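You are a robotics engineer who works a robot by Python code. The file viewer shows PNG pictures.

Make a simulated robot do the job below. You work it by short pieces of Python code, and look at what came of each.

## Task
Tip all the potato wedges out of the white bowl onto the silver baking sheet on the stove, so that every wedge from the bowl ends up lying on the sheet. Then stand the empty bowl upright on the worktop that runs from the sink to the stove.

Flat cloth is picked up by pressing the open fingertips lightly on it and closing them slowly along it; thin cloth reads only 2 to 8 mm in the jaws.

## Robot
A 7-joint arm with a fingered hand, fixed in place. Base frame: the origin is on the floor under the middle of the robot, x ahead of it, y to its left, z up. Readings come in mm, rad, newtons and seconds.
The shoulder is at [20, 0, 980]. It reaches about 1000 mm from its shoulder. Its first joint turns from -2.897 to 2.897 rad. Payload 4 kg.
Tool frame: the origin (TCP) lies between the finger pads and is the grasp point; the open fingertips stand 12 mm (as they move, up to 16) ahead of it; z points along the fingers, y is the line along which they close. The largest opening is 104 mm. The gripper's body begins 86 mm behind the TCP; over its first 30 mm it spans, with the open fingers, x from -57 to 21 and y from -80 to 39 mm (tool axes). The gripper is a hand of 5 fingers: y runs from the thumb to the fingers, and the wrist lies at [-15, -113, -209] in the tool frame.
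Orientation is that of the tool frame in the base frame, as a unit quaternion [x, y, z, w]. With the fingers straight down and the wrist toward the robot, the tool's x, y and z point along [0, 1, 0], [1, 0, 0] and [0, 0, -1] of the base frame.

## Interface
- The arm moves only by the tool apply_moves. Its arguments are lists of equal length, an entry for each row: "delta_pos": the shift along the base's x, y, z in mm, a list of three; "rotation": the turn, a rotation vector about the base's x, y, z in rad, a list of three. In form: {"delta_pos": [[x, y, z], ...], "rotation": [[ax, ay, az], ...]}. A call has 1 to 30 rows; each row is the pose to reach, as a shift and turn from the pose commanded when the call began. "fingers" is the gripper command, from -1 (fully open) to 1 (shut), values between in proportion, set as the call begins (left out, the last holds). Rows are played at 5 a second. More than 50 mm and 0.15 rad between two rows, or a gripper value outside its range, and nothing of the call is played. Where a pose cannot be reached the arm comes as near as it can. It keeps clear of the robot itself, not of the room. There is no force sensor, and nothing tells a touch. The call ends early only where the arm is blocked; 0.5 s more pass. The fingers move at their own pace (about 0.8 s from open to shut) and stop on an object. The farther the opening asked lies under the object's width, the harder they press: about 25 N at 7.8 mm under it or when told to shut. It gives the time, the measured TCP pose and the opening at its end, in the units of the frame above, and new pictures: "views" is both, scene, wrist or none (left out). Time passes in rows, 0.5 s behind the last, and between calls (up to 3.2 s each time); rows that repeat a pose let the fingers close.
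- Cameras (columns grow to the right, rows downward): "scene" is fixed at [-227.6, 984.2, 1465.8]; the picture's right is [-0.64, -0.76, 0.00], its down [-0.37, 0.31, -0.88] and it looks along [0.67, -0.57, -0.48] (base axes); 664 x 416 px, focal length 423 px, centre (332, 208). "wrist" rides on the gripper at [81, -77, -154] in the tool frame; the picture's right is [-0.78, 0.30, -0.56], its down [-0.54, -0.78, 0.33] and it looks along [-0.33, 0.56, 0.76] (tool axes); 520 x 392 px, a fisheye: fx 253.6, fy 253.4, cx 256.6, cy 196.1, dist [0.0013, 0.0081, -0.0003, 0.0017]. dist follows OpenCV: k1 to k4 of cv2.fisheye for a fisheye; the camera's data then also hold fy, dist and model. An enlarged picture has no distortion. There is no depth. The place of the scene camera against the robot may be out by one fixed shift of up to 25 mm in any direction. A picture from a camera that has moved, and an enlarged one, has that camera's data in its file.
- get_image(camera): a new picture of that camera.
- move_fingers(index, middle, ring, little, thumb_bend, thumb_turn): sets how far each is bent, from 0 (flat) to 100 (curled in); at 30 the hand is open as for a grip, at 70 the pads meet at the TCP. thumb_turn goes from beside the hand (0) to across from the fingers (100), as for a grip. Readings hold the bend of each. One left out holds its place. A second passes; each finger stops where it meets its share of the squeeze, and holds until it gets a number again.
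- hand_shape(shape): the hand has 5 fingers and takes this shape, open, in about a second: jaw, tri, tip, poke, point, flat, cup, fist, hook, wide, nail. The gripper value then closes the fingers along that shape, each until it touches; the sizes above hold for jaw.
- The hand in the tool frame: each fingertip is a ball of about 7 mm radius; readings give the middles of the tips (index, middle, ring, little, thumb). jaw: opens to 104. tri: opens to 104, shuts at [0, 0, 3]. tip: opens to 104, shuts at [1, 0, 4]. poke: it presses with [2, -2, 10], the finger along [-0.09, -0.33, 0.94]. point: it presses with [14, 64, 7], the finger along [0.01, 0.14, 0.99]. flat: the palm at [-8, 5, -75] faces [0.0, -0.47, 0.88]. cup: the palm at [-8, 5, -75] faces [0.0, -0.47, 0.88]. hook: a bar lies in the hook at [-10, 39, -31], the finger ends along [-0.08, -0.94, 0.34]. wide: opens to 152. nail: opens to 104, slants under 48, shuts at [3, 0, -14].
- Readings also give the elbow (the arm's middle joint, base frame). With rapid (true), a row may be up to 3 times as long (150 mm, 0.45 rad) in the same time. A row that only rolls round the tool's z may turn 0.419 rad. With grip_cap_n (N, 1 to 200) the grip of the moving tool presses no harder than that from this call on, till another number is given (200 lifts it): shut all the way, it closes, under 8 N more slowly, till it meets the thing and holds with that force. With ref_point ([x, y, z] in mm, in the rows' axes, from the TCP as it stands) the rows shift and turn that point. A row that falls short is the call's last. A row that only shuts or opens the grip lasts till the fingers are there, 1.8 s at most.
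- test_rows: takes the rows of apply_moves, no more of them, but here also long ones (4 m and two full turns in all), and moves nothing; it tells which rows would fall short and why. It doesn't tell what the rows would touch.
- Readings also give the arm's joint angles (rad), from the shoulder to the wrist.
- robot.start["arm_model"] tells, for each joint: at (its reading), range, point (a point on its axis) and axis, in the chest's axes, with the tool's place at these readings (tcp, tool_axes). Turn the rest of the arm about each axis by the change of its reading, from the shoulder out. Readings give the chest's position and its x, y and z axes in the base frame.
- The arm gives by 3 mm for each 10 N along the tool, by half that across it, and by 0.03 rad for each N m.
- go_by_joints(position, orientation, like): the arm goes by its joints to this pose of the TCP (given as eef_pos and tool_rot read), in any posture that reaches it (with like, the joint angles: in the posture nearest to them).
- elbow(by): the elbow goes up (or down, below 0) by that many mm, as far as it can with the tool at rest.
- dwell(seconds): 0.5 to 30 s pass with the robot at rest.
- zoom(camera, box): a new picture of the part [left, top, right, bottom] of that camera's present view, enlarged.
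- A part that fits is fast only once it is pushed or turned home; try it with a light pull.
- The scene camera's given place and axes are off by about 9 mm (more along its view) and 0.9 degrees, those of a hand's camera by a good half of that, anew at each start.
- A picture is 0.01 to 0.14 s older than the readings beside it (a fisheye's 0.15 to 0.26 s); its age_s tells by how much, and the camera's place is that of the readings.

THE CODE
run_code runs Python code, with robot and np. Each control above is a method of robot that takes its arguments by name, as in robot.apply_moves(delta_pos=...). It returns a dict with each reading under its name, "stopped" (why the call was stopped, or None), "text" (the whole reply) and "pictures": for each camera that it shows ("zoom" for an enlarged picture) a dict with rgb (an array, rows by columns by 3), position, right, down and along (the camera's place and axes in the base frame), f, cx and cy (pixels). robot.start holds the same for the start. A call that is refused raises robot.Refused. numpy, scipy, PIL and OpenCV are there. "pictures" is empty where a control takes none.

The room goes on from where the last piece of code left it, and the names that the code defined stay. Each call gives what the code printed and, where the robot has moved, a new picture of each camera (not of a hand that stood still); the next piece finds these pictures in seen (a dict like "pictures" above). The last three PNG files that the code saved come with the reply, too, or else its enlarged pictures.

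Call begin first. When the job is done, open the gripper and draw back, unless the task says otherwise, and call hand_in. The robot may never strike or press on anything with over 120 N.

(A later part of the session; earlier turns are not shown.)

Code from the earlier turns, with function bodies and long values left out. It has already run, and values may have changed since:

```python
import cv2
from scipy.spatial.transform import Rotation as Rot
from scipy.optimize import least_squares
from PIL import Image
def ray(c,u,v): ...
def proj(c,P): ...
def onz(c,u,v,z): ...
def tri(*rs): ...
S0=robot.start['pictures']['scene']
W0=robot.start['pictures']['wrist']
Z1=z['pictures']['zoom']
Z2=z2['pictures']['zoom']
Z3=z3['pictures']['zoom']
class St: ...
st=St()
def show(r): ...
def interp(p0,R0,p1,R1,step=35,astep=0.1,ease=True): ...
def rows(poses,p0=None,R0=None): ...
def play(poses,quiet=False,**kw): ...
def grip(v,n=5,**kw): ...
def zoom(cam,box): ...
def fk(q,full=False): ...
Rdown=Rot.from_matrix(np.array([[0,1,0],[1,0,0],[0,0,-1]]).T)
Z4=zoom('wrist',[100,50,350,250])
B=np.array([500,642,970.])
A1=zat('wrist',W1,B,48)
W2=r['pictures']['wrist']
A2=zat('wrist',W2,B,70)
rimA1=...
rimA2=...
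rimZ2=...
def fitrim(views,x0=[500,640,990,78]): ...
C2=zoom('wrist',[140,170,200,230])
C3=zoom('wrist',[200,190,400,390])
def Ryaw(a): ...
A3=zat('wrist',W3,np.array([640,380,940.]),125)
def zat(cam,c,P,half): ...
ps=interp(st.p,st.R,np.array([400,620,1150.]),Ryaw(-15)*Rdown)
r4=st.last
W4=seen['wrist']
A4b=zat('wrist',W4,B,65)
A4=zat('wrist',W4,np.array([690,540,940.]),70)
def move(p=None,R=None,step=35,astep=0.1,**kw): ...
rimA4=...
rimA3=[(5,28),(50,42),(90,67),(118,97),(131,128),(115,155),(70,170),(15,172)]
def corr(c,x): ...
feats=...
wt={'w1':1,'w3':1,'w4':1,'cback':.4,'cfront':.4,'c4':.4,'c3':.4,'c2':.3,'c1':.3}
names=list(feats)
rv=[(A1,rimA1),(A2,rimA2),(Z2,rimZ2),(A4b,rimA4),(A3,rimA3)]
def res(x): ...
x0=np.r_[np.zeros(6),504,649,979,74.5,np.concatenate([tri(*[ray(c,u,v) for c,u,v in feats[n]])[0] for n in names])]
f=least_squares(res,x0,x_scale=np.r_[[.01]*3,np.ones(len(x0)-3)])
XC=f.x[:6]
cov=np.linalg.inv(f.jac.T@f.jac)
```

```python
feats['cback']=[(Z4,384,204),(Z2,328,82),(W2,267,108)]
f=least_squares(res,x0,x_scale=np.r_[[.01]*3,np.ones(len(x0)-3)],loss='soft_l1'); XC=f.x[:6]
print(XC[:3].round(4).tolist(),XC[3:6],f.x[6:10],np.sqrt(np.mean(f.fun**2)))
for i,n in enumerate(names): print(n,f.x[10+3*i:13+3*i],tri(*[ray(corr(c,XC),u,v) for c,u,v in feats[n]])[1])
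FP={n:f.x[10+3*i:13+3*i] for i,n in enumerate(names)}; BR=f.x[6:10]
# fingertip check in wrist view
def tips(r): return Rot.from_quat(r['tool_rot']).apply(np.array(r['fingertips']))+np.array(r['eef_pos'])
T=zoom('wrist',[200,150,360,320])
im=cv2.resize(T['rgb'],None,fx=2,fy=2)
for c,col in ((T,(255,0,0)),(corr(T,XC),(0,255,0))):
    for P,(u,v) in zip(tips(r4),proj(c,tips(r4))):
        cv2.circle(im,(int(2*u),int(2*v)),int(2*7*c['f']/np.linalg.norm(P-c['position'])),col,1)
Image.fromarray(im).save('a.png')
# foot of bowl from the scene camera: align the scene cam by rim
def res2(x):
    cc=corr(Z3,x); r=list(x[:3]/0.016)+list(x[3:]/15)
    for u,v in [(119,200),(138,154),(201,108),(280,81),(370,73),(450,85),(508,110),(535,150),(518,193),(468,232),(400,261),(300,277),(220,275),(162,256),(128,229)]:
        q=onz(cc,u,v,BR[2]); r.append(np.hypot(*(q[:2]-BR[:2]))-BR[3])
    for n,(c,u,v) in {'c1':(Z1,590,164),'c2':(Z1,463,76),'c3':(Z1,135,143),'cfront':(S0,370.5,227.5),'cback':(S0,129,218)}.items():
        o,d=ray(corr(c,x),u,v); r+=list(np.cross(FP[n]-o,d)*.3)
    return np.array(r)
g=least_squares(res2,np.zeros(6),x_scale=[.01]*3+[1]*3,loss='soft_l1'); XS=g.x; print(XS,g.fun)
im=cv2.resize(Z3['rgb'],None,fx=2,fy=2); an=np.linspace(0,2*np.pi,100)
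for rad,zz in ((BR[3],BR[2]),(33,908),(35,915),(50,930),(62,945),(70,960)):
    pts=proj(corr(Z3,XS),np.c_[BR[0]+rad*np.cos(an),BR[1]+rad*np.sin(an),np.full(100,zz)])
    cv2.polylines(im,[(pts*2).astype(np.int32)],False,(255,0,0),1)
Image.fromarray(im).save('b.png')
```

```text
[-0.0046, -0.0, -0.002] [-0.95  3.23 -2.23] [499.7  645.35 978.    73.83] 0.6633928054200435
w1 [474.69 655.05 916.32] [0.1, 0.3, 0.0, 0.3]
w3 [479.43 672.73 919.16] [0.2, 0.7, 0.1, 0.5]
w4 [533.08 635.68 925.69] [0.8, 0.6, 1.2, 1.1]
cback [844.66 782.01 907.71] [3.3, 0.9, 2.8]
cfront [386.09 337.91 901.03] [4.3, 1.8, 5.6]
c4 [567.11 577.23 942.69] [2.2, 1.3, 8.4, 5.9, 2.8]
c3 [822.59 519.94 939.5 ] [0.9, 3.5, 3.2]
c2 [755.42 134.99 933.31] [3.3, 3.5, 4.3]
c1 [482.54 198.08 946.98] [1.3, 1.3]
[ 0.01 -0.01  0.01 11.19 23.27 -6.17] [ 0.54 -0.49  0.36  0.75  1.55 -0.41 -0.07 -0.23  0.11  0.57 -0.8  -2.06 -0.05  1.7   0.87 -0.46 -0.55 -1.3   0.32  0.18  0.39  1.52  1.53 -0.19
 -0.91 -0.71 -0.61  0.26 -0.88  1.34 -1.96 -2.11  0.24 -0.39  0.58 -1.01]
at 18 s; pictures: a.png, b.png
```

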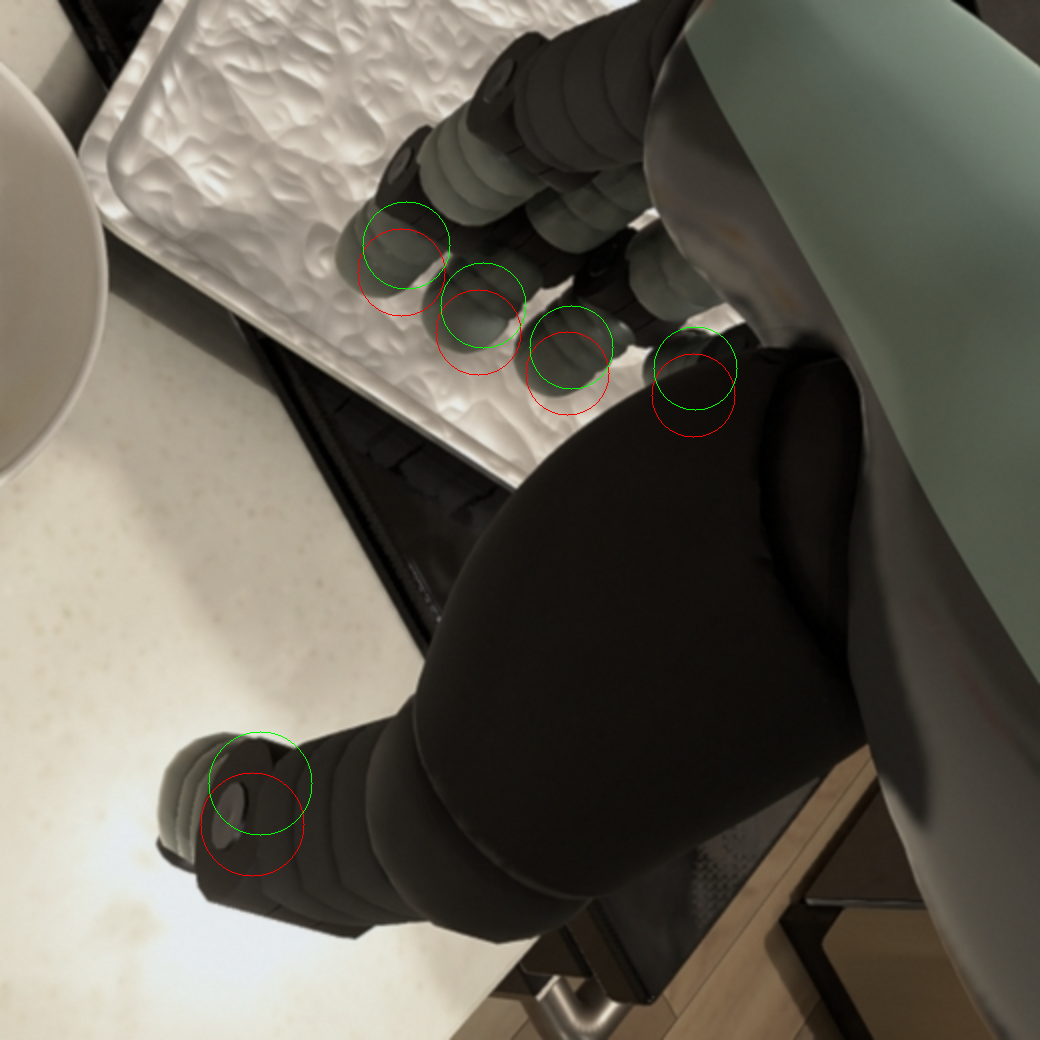

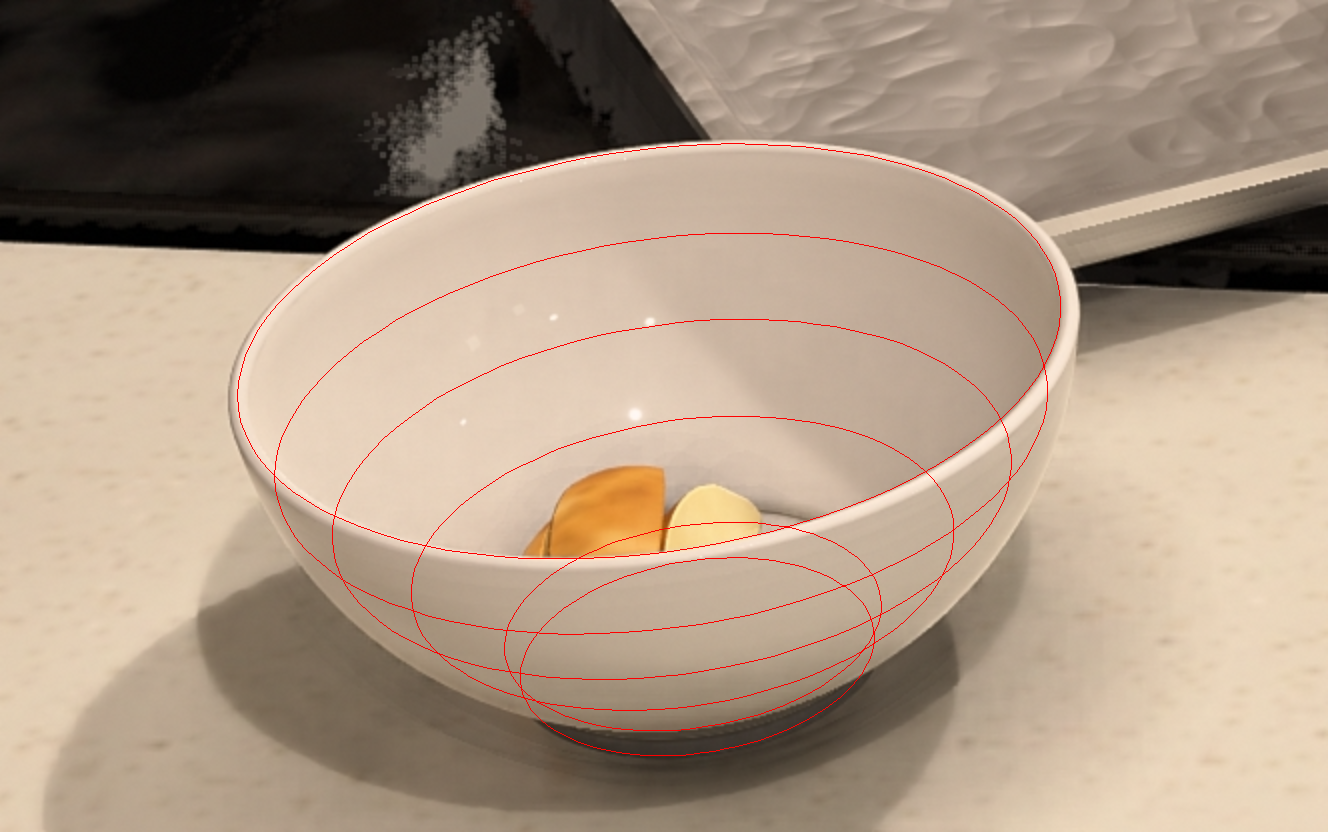

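```python
def dirv(a): return np.array([np.cos(np.radians(a)),np.sin(np.radians(a)),0.])
ZZ=np.array([0,0,1.])
BC=np.array([500.,645.5,978.])   # rim centre
def grasp(phi,t=25,depth=28,rad=65.5,x0=8):
    e=dirv(phi); t=np.radians(t)
    z=-np.cos(t)*ZZ-np.sin(t)*e; y=-np.cos(t)*e+np.sin(t)*ZZ; x=np.cross(y,z)
    return BC+rad*e+x0*x-depth*ZZ, Rot.from_matrix(np.array([x,y,z]).T)
PHI=235
GP,GR=grasp(PHI)
def tool_from_bowl(c,Rb): # bowl frame = base axes at start, origin rim centre
    return c+Rb.apply(GP-BC), Rb*GR
prof=[(75.5,0),(74.5,-9),(72,-18),(66,-33),(55,-48),(37,-63),(33,-70)]
an=np.linspace(0,2*np.pi,48,endpoint=False)
BP=np.concatenate([np.c_[r*np.cos(an),r*np.sin(an),np.full(48,h)] for r,h in prof])
def pour(th,psi,Lxy,zlow,lipaz):
    Rb=Rot.from_rotvec(np.cross(ZZ,dirv(psi))*np.radians(th))*Ryaw(psi-lipaz)
    c=np.r_[Lxy,0]-Rb.apply(75*dirv(lipaz)); c[2]=zlow-Rb.apply(BP)[:,2].min()
    return c,Rb
SH=np.array([20,0,980.])
def info(p,R):
    w=p+R.apply([-15,-113,-209]); cam=p+R.apply([81,-77,-154])
    return f'tcp {p.round()} wrist {w.round()} d {np.linalg.norm(w-SH):.0f} cam {cam.round()}'
print('grasp',info(GP,GR))
for psi,dl in ((100,150),(110,150),(110,160)):
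    lipaz=PHI-dl; print(psi,dl)
    ps=[(GP-GR.apply([0,0,80]),GR),(GP,GR),(GP+[0,0,100],GR)]
    for th in (0,20,40,60,75,90,105,120,135):
        p,R=tool_from_bowl(*pour(th,psi,[645,320],np.interp(th,[0,60],[1000,950]),lipaz)); ps.append((p,R)); print(' ',th,info(p,R))
    print(robot.test_rows(**rows(ps))['text'])
```

```text
grasp tcp [456. 596. 950.] wrist [ 359.  432. 1092.] d 560 cam [ 312.  532. 1057.]
100 150
  0 tcp [ 628.  187. 1042.] wrist [ 577.    3. 1184.] d 593 cam [ 506.   88. 1149.]
  20 tcp [ 628.  185. 1052.] wrist [ 567.   59. 1244.] d 610 cam [ 499.  127. 1179.]
  40 tcp [ 626.  199. 1054.] wrist [ 552.  144. 1273.] d 624 cam [ 489.  185. 1185.]
  60 tcp [ 621.  226. 1055.] wrist [ 534.  248. 1276.] d 642 cam [ 476.  256. 1175.]
  75 tcp [ 616.  254. 1068.] wrist [ 519.  330. 1271.] d 666 cam [ 466.  312. 1169.]
  90 tcp [ 611.  286. 1078.] wrist [ 505.  411. 1251.] d 691 cam [ 457.  367. 1154.]
  105 tcp [ 605.  319. 1081.] wrist [ 492.  483. 1211.] d 714 cam [ 448.  416. 1127.]
  120 tcp [ 599.  352. 1075.] wrist [ 482.  544. 1154.] d 734 cam [ 441.  457. 1088.]
  135 tcp [ 594.  383. 1060.] wrist [ 474.  587. 1082.] d 749 cam [ 436.  486. 1039.]
every row is in reach
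fingertips at the last pose, as now bent (base frame): [[610.0, 369.0, 1025.0], [623.0, 377.0, 1031.0], [634.0, 389.0, 1035.0], [644.0, 407.0, 1034.0], [573.0, 387.0, 1097.0]]
110 150
  0 tcp [ 651.  186. 1042.] wrist [ 633.   -4. 1184.] d 646 cam [ 548.   68. 1149.]
  20 tcp [ 652.  185. 1052.] wrist [ 614.   50. 1244.] d 652 cam [ 535.  105. 1179.]
  40 tcp [ 647.  198. 1054.] wrist [ 584.  131. 1273.] d 649 cam [ 515.  160. 1185.]
  60 tcp [ 638.  224. 1055.] wrist [ 548.  230. 1276.] d 647 cam [ 490.  228. 1175.]
  75 tcp [ 628.  250. 1068.] wrist [ 519.  308. 1271.] d 655 cam [ 470.  281. 1169.]
  90 tcp [ 617.  280. 1078.] wrist [ 491.  385. 1251.] d 666 cam [ 451.  334. 1154.]
  105 tcp [ 606.  312. 1081.] wrist [ 466.  454. 1211.] d 678 cam [ 434.  381. 1127.]
  120 tcp [ 594.  344. 1075.] wrist [ 445.  512. 1154.] d 688 cam [ 420.  420. 1088.]
  135 tcp [ 584.  373. 1060.] wrist [ 430.  553. 1082.] d 696 cam [ 410.  447. 1039.]
every row is in reach
fingertips at the last pose, as now bent (base frame): [[602.0, 362.0, 1025.0], [613.0, 373.0, 1031.0], [622.0, 386.0, 1035.0], [628.0, 405.0, 1034.0], [563.0, 374.0, 1097.0]]
110 160
  0 tcp [ 663.  184. 1042.] wrist [ 678.   -7. 1184.] d 688 cam [ 582.   49. 1149.]
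  20 tcp [ 663.  183. 1054.] wrist [ 658.   48. 1250.] d 694 cam [ 568.   88. 1189.]
  40 tcp [ 658.  197. 1058.] wrist [ 627.  132. 1285.] d 692 cam [ 546.  148. 1204.]
  60 tcp [ 648.  224. 1061.] wrist [ 590.  235. 1291.] d 690 cam [ 518.  223. 1200.]
  75 tcp [ 638.  252. 1074.] wrist [ 559.  318. 1289.] d 698 cam [ 497.  283. 1197.]
  90 tcp [ 626.  283. 1084.] wrist [ 530.  399. 1269.] d 709 cam [ 475.  342. 1183.]
  105 tcp [ 614.  317. 1087.] wrist [ 503.  473. 1228.] d 720 cam [ 455.  396. 1155.]
  120 tcp [ 602.  350. 1080.] wrist [ 481.  534. 1169.] d 730 cam [ 439.  442. 1113.]
  135 tcp [ 591.  380. 1065.] wrist [ 464.  579. 1095.] d 739 cam [ 427.  475. 1059.]
every row is in reach
fingertips at the last pose, as now bent (base frame): [[604.0, 366.0, 1028.0], [617.0, 375.0, 1032.0], [628.0, 387.0, 1034.0], [636.0, 406.0, 1032.0], [575.0, 385.0, 1104.0]]
at 18 s; pictures: scene, wrist
```

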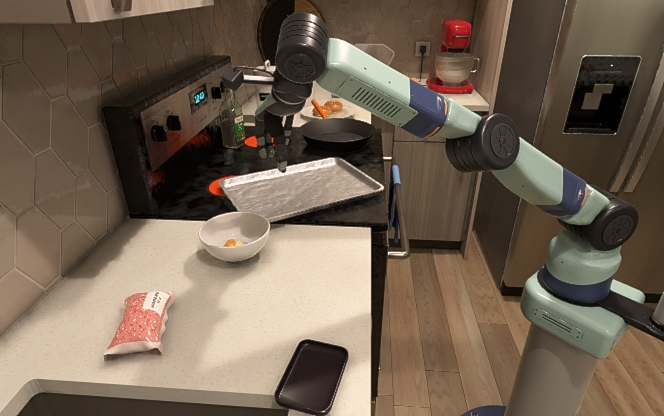

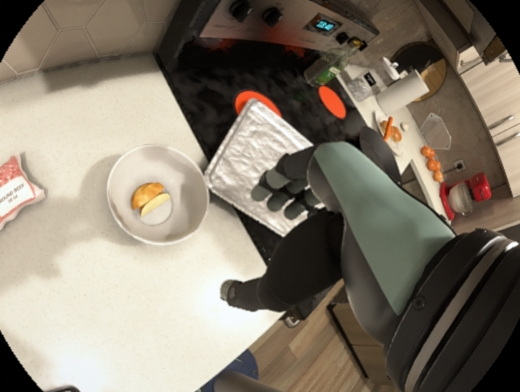

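```python
r=move([390,530,1140],Ryaw(0)*Rdown,fingers=0.1)
pre=GP-GR.apply([0,0,120])
r=move(pre,GR,views='both'); print(r['fingertips'])
```

```text
t 19.7 pos [389.5, 530.0, 1140.8] rot [0.708, 0.706, 0.0, 0.001] gap 46.3 stopped None
  q [-0.775, 0.618, 0.695, 0.902, -1.009, 1.543, 1.267] elbow [177.7, 155.3, 1291.4] bend [52.0, 52.0, 51.0, 52.0, 52.0, 100.0]
  err [-0.5  0.   0.8] [-0.001, -0.001, -0.003]
t 23.0 pos [425.3, 555.2, 1059.3] rot [0.293, 0.932, 0.205, 0.065] gap 46.3 stopped None
  q [-0.295, 0.501, 0.848, 1.541, -1.178, 0.291, 0.88] elbow [194.8, 53.5, 1312.0] bend [52.0, 52.0, 51.0, 52.0, 52.0, 100.0]
  err [-1.49  0.31  0.54] [-0.003, 0.001, 0.001]
[[5.9, 29.6, 4.1], [-11.5, 29.6, 3.7], [-26.9, 32.0, 1.1], [-43.1, 32.6, -11.7], [0.0, -32.0, 2.8]]
at 23 s; pictures: scene, wrist
```

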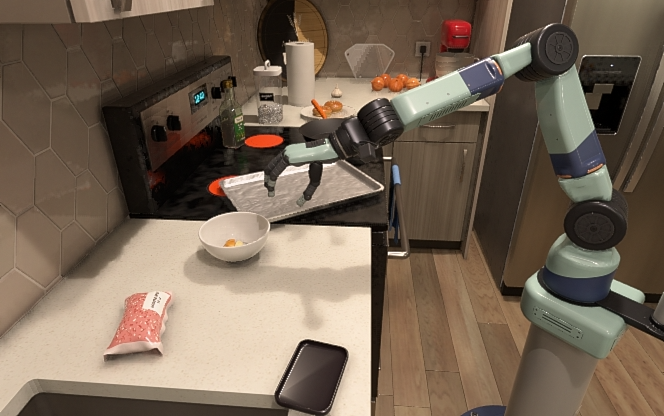

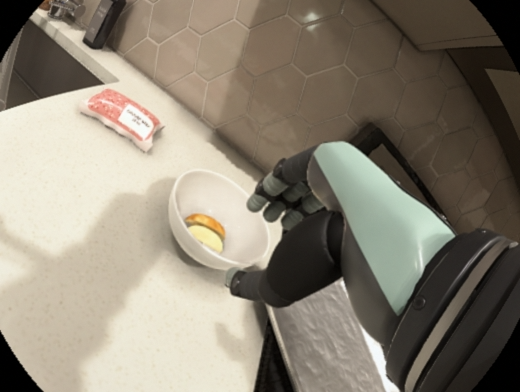

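```python
def overlay(c,X,circles=(),pts=(),name='a.png',k=2):
    cc=corr(c,X); im=cv2.resize(c['rgb'],None,fx=k,fy=k,interpolation=cv2.INTER_CUBIC)
    for P in circles:
        cv2.polylines(im,[((proj(cc,P)+.5)*k).astype(np.int32)],True,(255,0,0),1)
    for P in pts:
        u,v=(proj(cc,P)[0]+.5)*k; cv2.circle(im,(int(u),int(v)),int(k*7*c['f']/np.linalg.norm(P-cc['position'])),(0,255,0),1)
    Image.fromarray(im).save(name)
def circ(c,Rb=Rot.identity(),r=73.8,h=0):
    a=np.linspace(0,2*np.pi,90); return c+Rb.apply(np.c_[r*np.cos(a),r*np.sin(a),np.full(90,h)])
r=move(GP-GR.apply([0,0,50]),GR,step=20,views='both'); r5=r; W5=r['pictures']['wrist']
A5=zat('wrist',W5,BC,90); overlay(A5,XC,[circ(BC)],tips(r),'a.png')
S5=zoom('scene',[190,180,330,280]); overlay(S5,XS,[circ(BC)],tips(r),'b.png')
```

```text
t 24.9 pos [442.7, 579.3, 995.8] rot [0.293, 0.932, 0.205, 0.063] gap 46.3 stopped None
  q [-0.497, 0.585, 0.585, 1.52, -1.522, 0.18, 1.264] elbow [206.4, 101.1, 1299.1] bend [52.0, 52.0, 51.0, 52.0, 52.0, 100.0]
  err [-1.06  0.18  0.48] [-0.002, 0.005, 0.002]
at 25 s; pictures: scene, wrist, a.png, b.png
```

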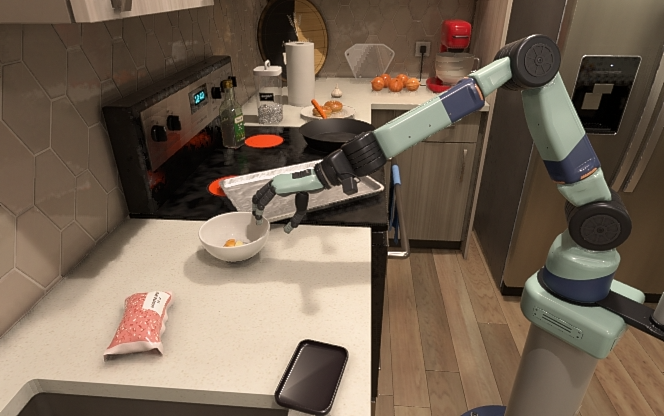

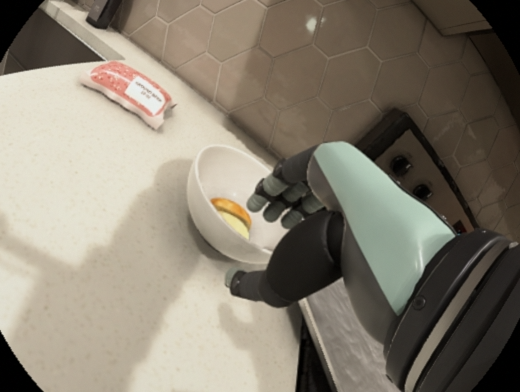

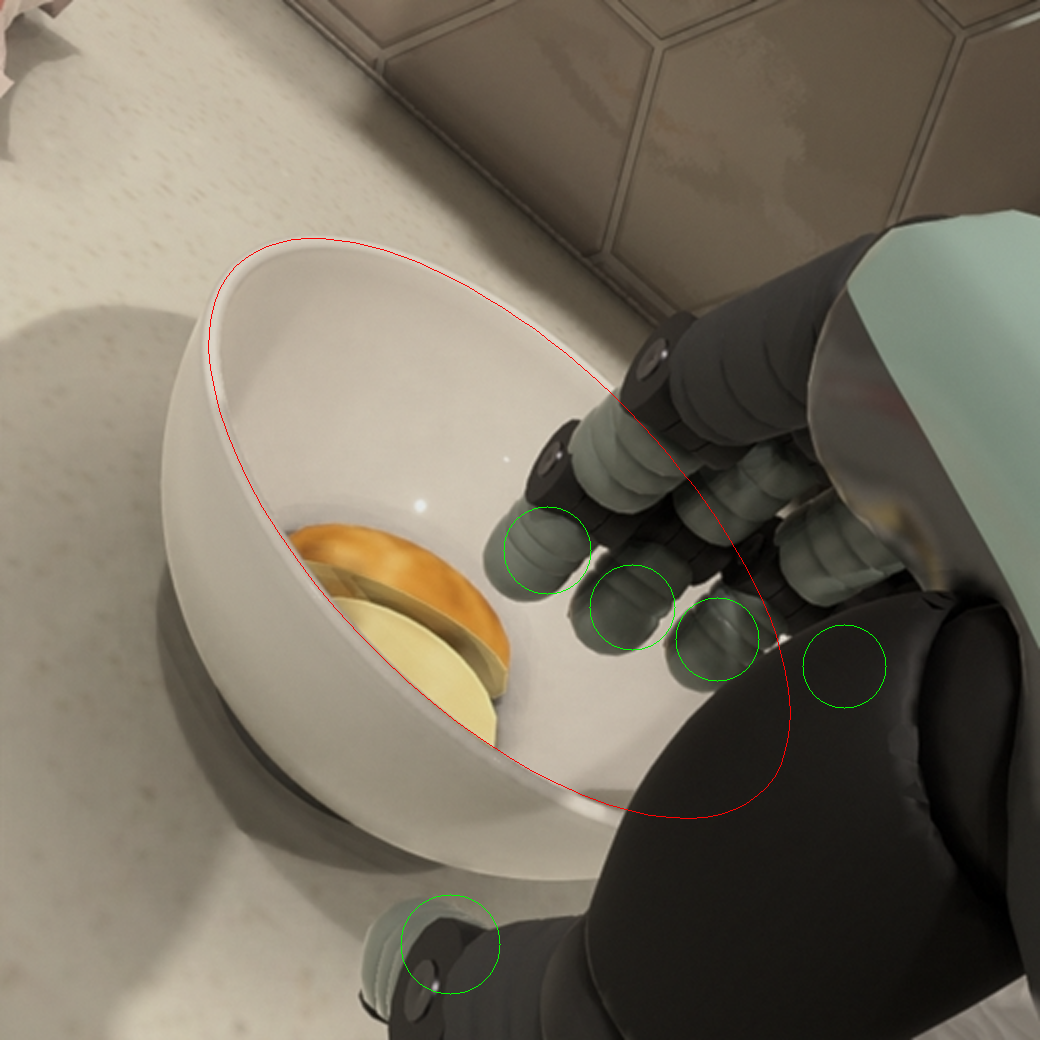

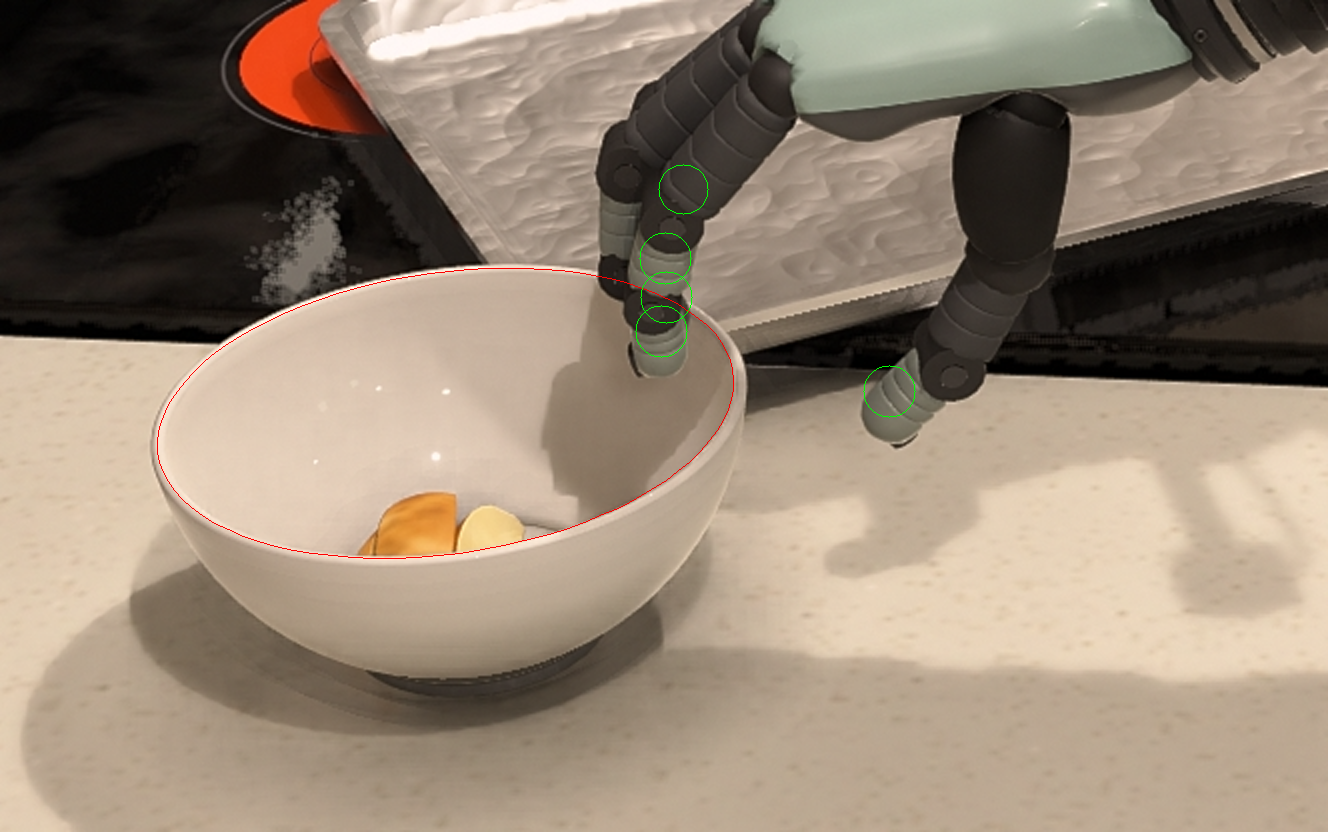

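```python
r=move(GP,GR,step=10)
r=grip(0.55,n=3,views='both'); W6=r['pictures']['wrist']; print(r['fingertips'])
A6=zat('wrist',W6,BC,100); overlay(A6,XC,[circ(BC)],tips(r),'a.png')
S6=zoom('scene',[190,180,330,280]); overlay(S6,XS,[circ(BC)],tips(r),'b.png')
```

```text
t 27.1 pos [455.5, 595.9, 949.2] rot [0.293, 0.932, 0.205, 0.065] gap 46.3 stopped None
  q [-0.506, 0.702, 0.599, 1.487, -1.916, 0.208, 1.6] elbow [232.0, 116.2, 1267.3] bend [52.0, 52.0, 51.0, 52.0, 52.0, 100.0]
  err [-0.38 -0.53 -0.8 ] [-0.003, 0.001, 0.001]
t 28.6 pos [455.3, 595.9, 949.1] rot [0.293, 0.932, 0.205, 0.065] gap 22.7 stopped None
  q [-0.506, 0.702, 0.599, 1.489, -1.916, 0.208, 1.6] elbow [232.0, 116.2, 1267.3] bend [61.0, 61.0, 61.0, 61.0, 61.0, 100.0]
  err [-0.58 -0.53 -0.9 ] [-0.003, 0.001, 0.001]
[[6.2, 19.6, 4.4], [-9.8, 19.5, 3.7], [-27.3, 20.2, 0.8], [-43.4, 22.2, -11.6], [0.1, -19.5, 2.8]]
at 29 s; pictures: scene, wrist, a.png, b.png
```

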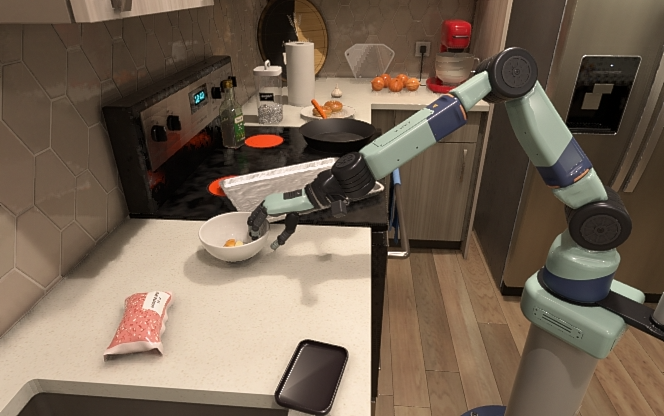

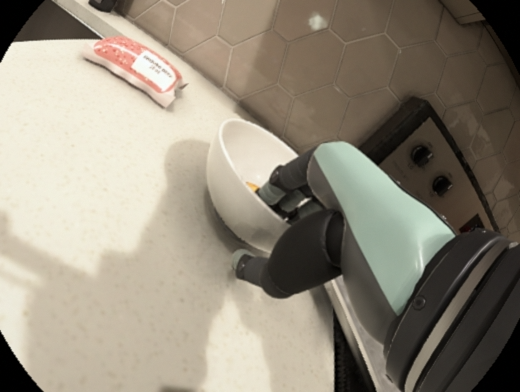

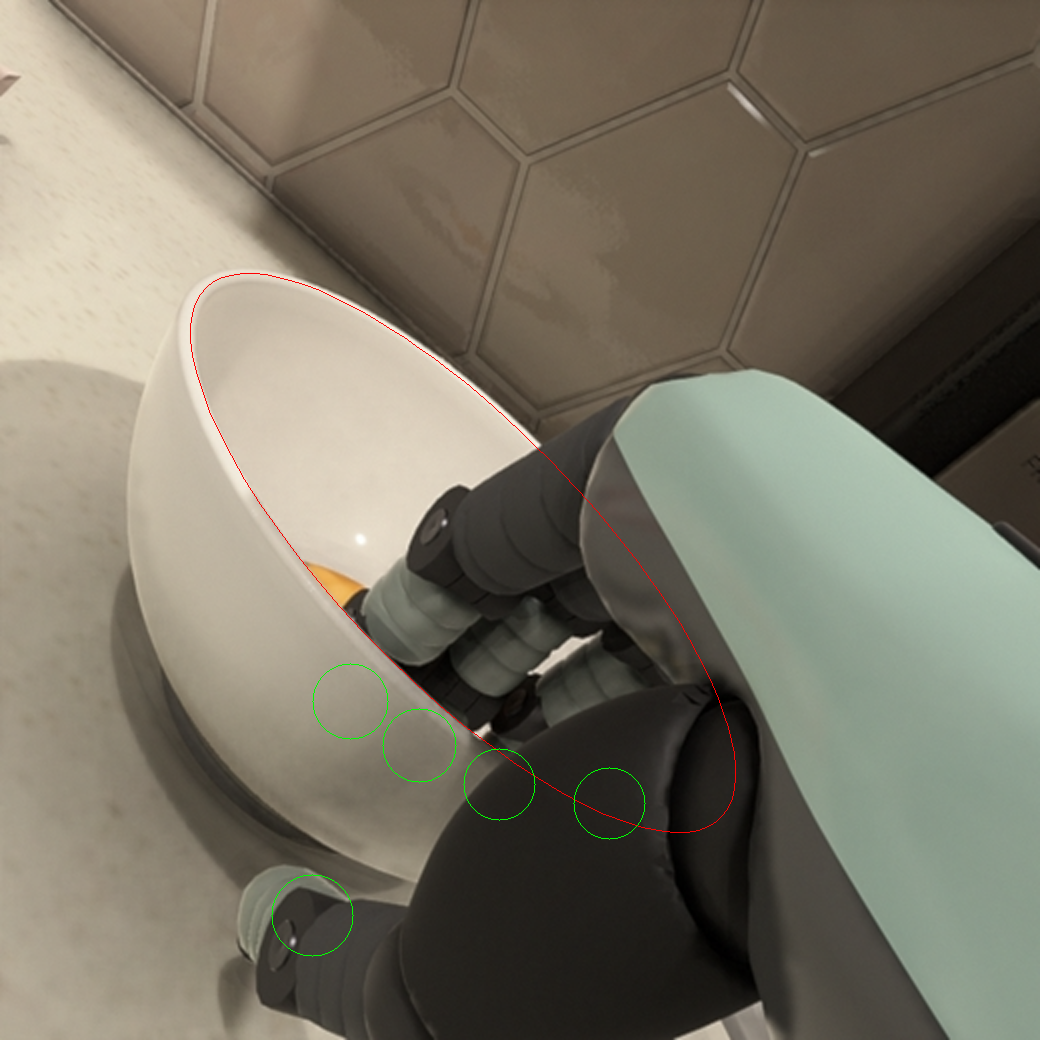

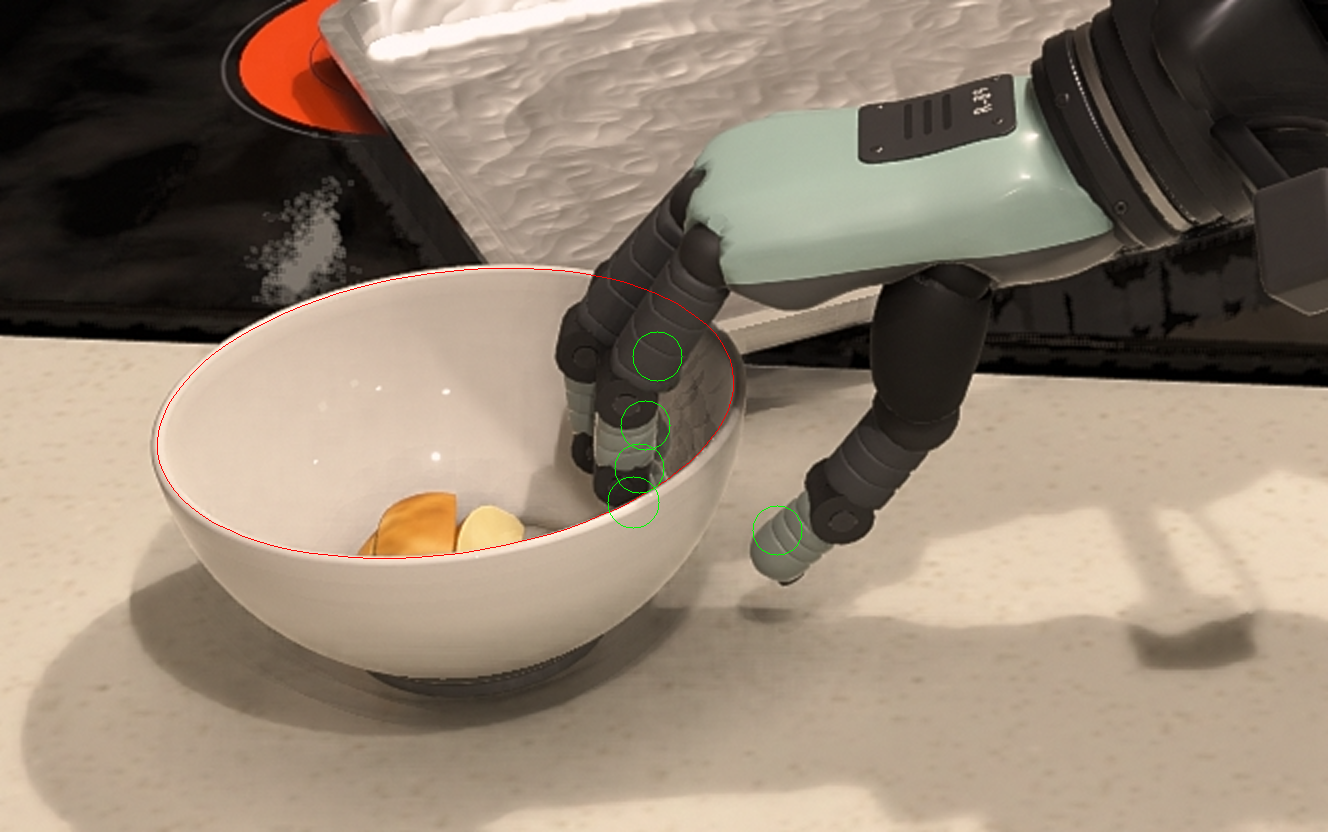

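```python
GP,GR=grasp(PHI,t=30,depth=26,rad=65.5)
r=move(GP,GR,step=5,astep=0.03)
for v in (0.7,0.85):
    r=grip(v,n=2); print(r['fingertips'])
r=grip(1.0,n=6,views='both'); W7=r['pictures']['wrist']; print(r['fingertips']); r7=r
A7=zat('wrist',W7,BC,100); overlay(A7,XC,[circ(BC)],tips(r),'a.png')
S7=zoom('scene',[190,180,330,280]); overlay(S7,XS,[circ(BC)],tips(r),'b.png')
```

```text
t 30.1 pos [455.1, 596.5, 952.4] rot [0.29, 0.921, 0.246, 0.08] gap 22.4 stopped None
  q [-0.36, 0.78, 0.827, 1.541, -2.309, 0.346, 1.845] elbow [270.2, 94.4, 1250.3] bend [61.0, 61.0, 61.0, 61.0, 62.0, 100.0]
  err [-0.78  0.07  0.4 ] [-0.003, -0.004, -0.0]
t 31.5 pos [455.4, 596.5, 952.4] rot [0.29, 0.921, 0.246, 0.08] gap 13.2 stopped None
  q [-0.36, 0.78, 0.826, 1.541, -2.309, 0.344, 1.845] elbow [270.2, 94.4, 1250.3] bend [66.0, 65.0, 67.0, 63.0, 66.0, 100.0]
  err [-0.48  0.07  0.4 ] [-0.003, -0.004, -0.0]
[[6.0, 12.4, 3.7], [-10.9, 13.3, 3.9], [-27.2, 10.9, 1.0], [-41.6, 18.3, -12.2], [0.3, -9.9, 2.5]]
t 32.9 pos [455.2, 596.6, 952.4] rot [0.29, 0.921, 0.246, 0.08] gap 9.7 stopped None
  q [-0.36, 0.78, 0.826, 1.541, -2.309, 0.344, 1.845] elbow [270.2, 94.4, 1250.3] bend [69.0, 69.0, 68.0, 64.0, 67.0, 100.0]
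  err [-0.68  0.17  0.4 ] [-0.003, -0.004, -0.0]
[[5.8, 10.0, 2.7], [-10.8, 10.4, 2.8], [-28.3, 9.2, 0.6], [-41.9, 18.3, -12.5], [0.7, -6.9, 0.8]]
t 34.5 pos [455.0, 596.8, 952.5] rot [0.288, 0.922, 0.246, 0.08] gap 7.4 stopped None
  q [-0.356, 0.782, 0.831, 1.543, -2.318, 0.344, 1.847] elbow [273.9, 92.7, 1251.7] bend [70.0, 70.0, 69.0, 65.0, 69.0, 100.0]
  err [-0.88  0.37  0.5 ] [-0.004, -0.005, 0.004]
[[2.5, 8.8, 2.8], [-9.8, 6.9, 1.8], [-26.9, 8.7, 0.7], [-41.8, 17.0, -12.9], [2.4, -3.9, 0.7]]
at 35 s; pictures: scene, wrist, a.png, b.png
```

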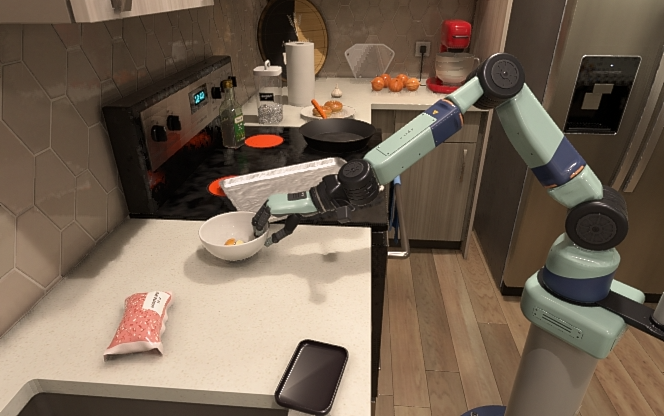

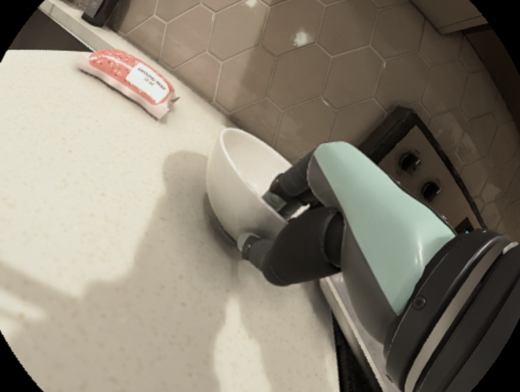

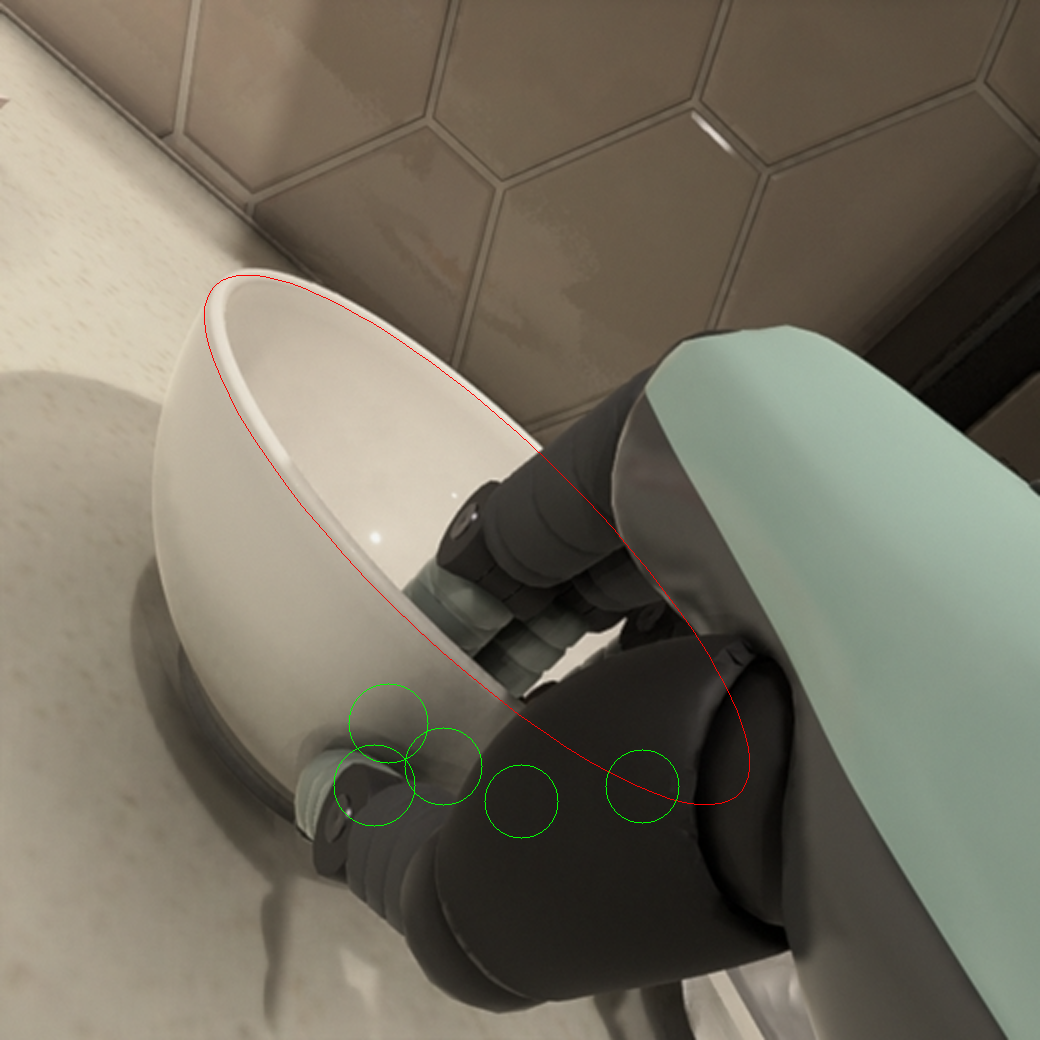

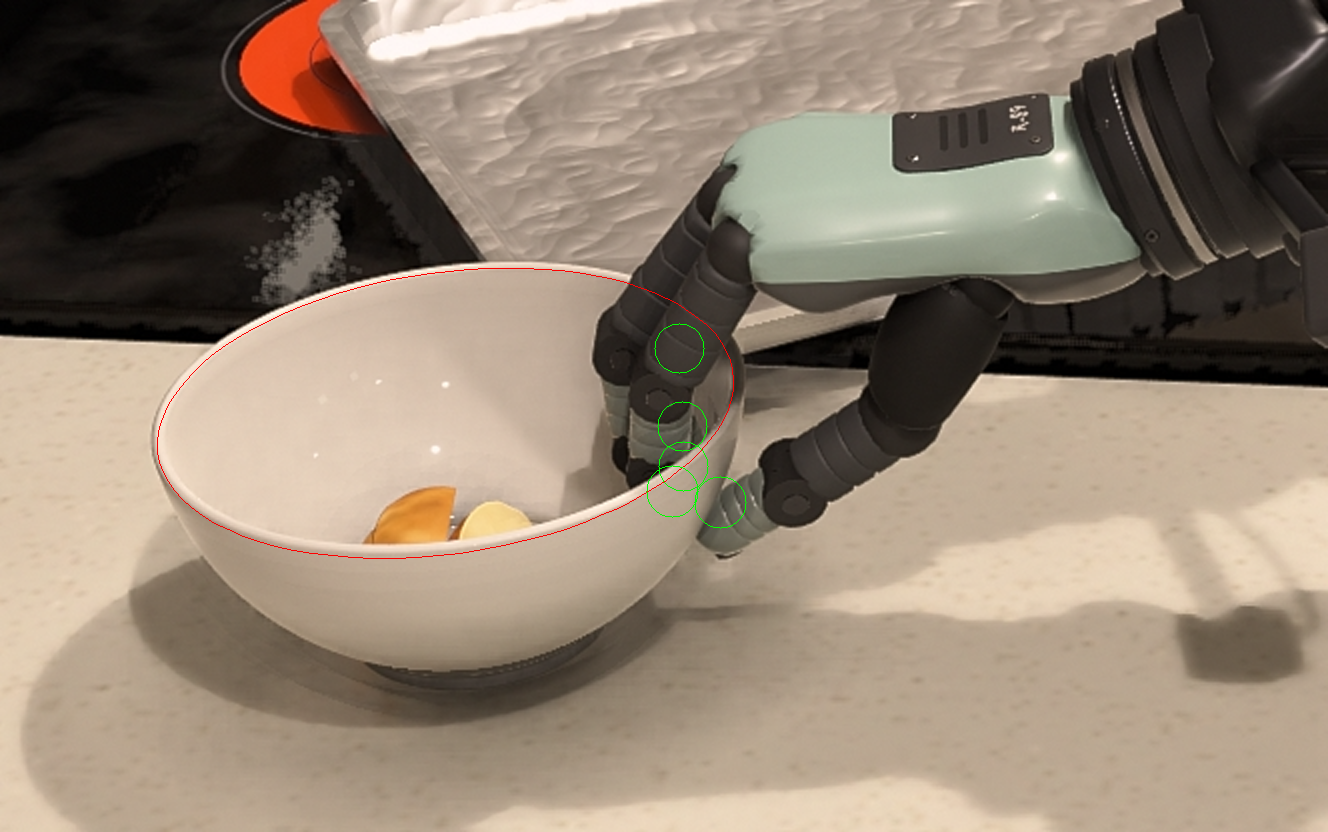

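```python
def bowl_now(r=None):
    r=r or st.last
    R=Rot.from_quat(r['tool_rot']); Rb=R*GR.inv()
    return np.array(r['eef_pos'])-Rb.apply(GP-BC),Rb
def look(box,r=None):
    r=r or st.last; c,Rb=bowl_now(r)
    A=zoom('wrist',[170,100,370,300]); overlay(A,XC,[circ(c,Rb)],[],'a.png')
    S=zoom('scene',box); overlay(S,XS,[circ(c,Rb)],[],'b.png'); return A,S
r=move(GP+[-6,3,25],GR,step=4,views='both'); print(r['fingertips'])
A8,S8=look([190,180,330,280])
```

```text
t 37.1 pos [448.6, 597.6, 977.1] rot [0.291, 0.922, 0.243, 0.078] gap 5.1 stopped None
  q [-0.396, 0.712, 0.777, 1.529, -2.175, 0.302, 1.777] elbow [250.4, 96.1, 1268.1] bend [68.0, 71.0, 70.0, 67.0, 70.0, 100.0]
  err [-1.28 -1.83  0.1 ] [-0.007, 0.002, -0.001]
[[0.4, 9.5, 2.8], [-11.0, 6.8, 2.5], [-27.2, 6.7, 0.4], [-42.2, 13.2, -12.6], [2.4, -3.9, 0.7]]
at 37 s; pictures: scene, wrist, a.png, b.png
```

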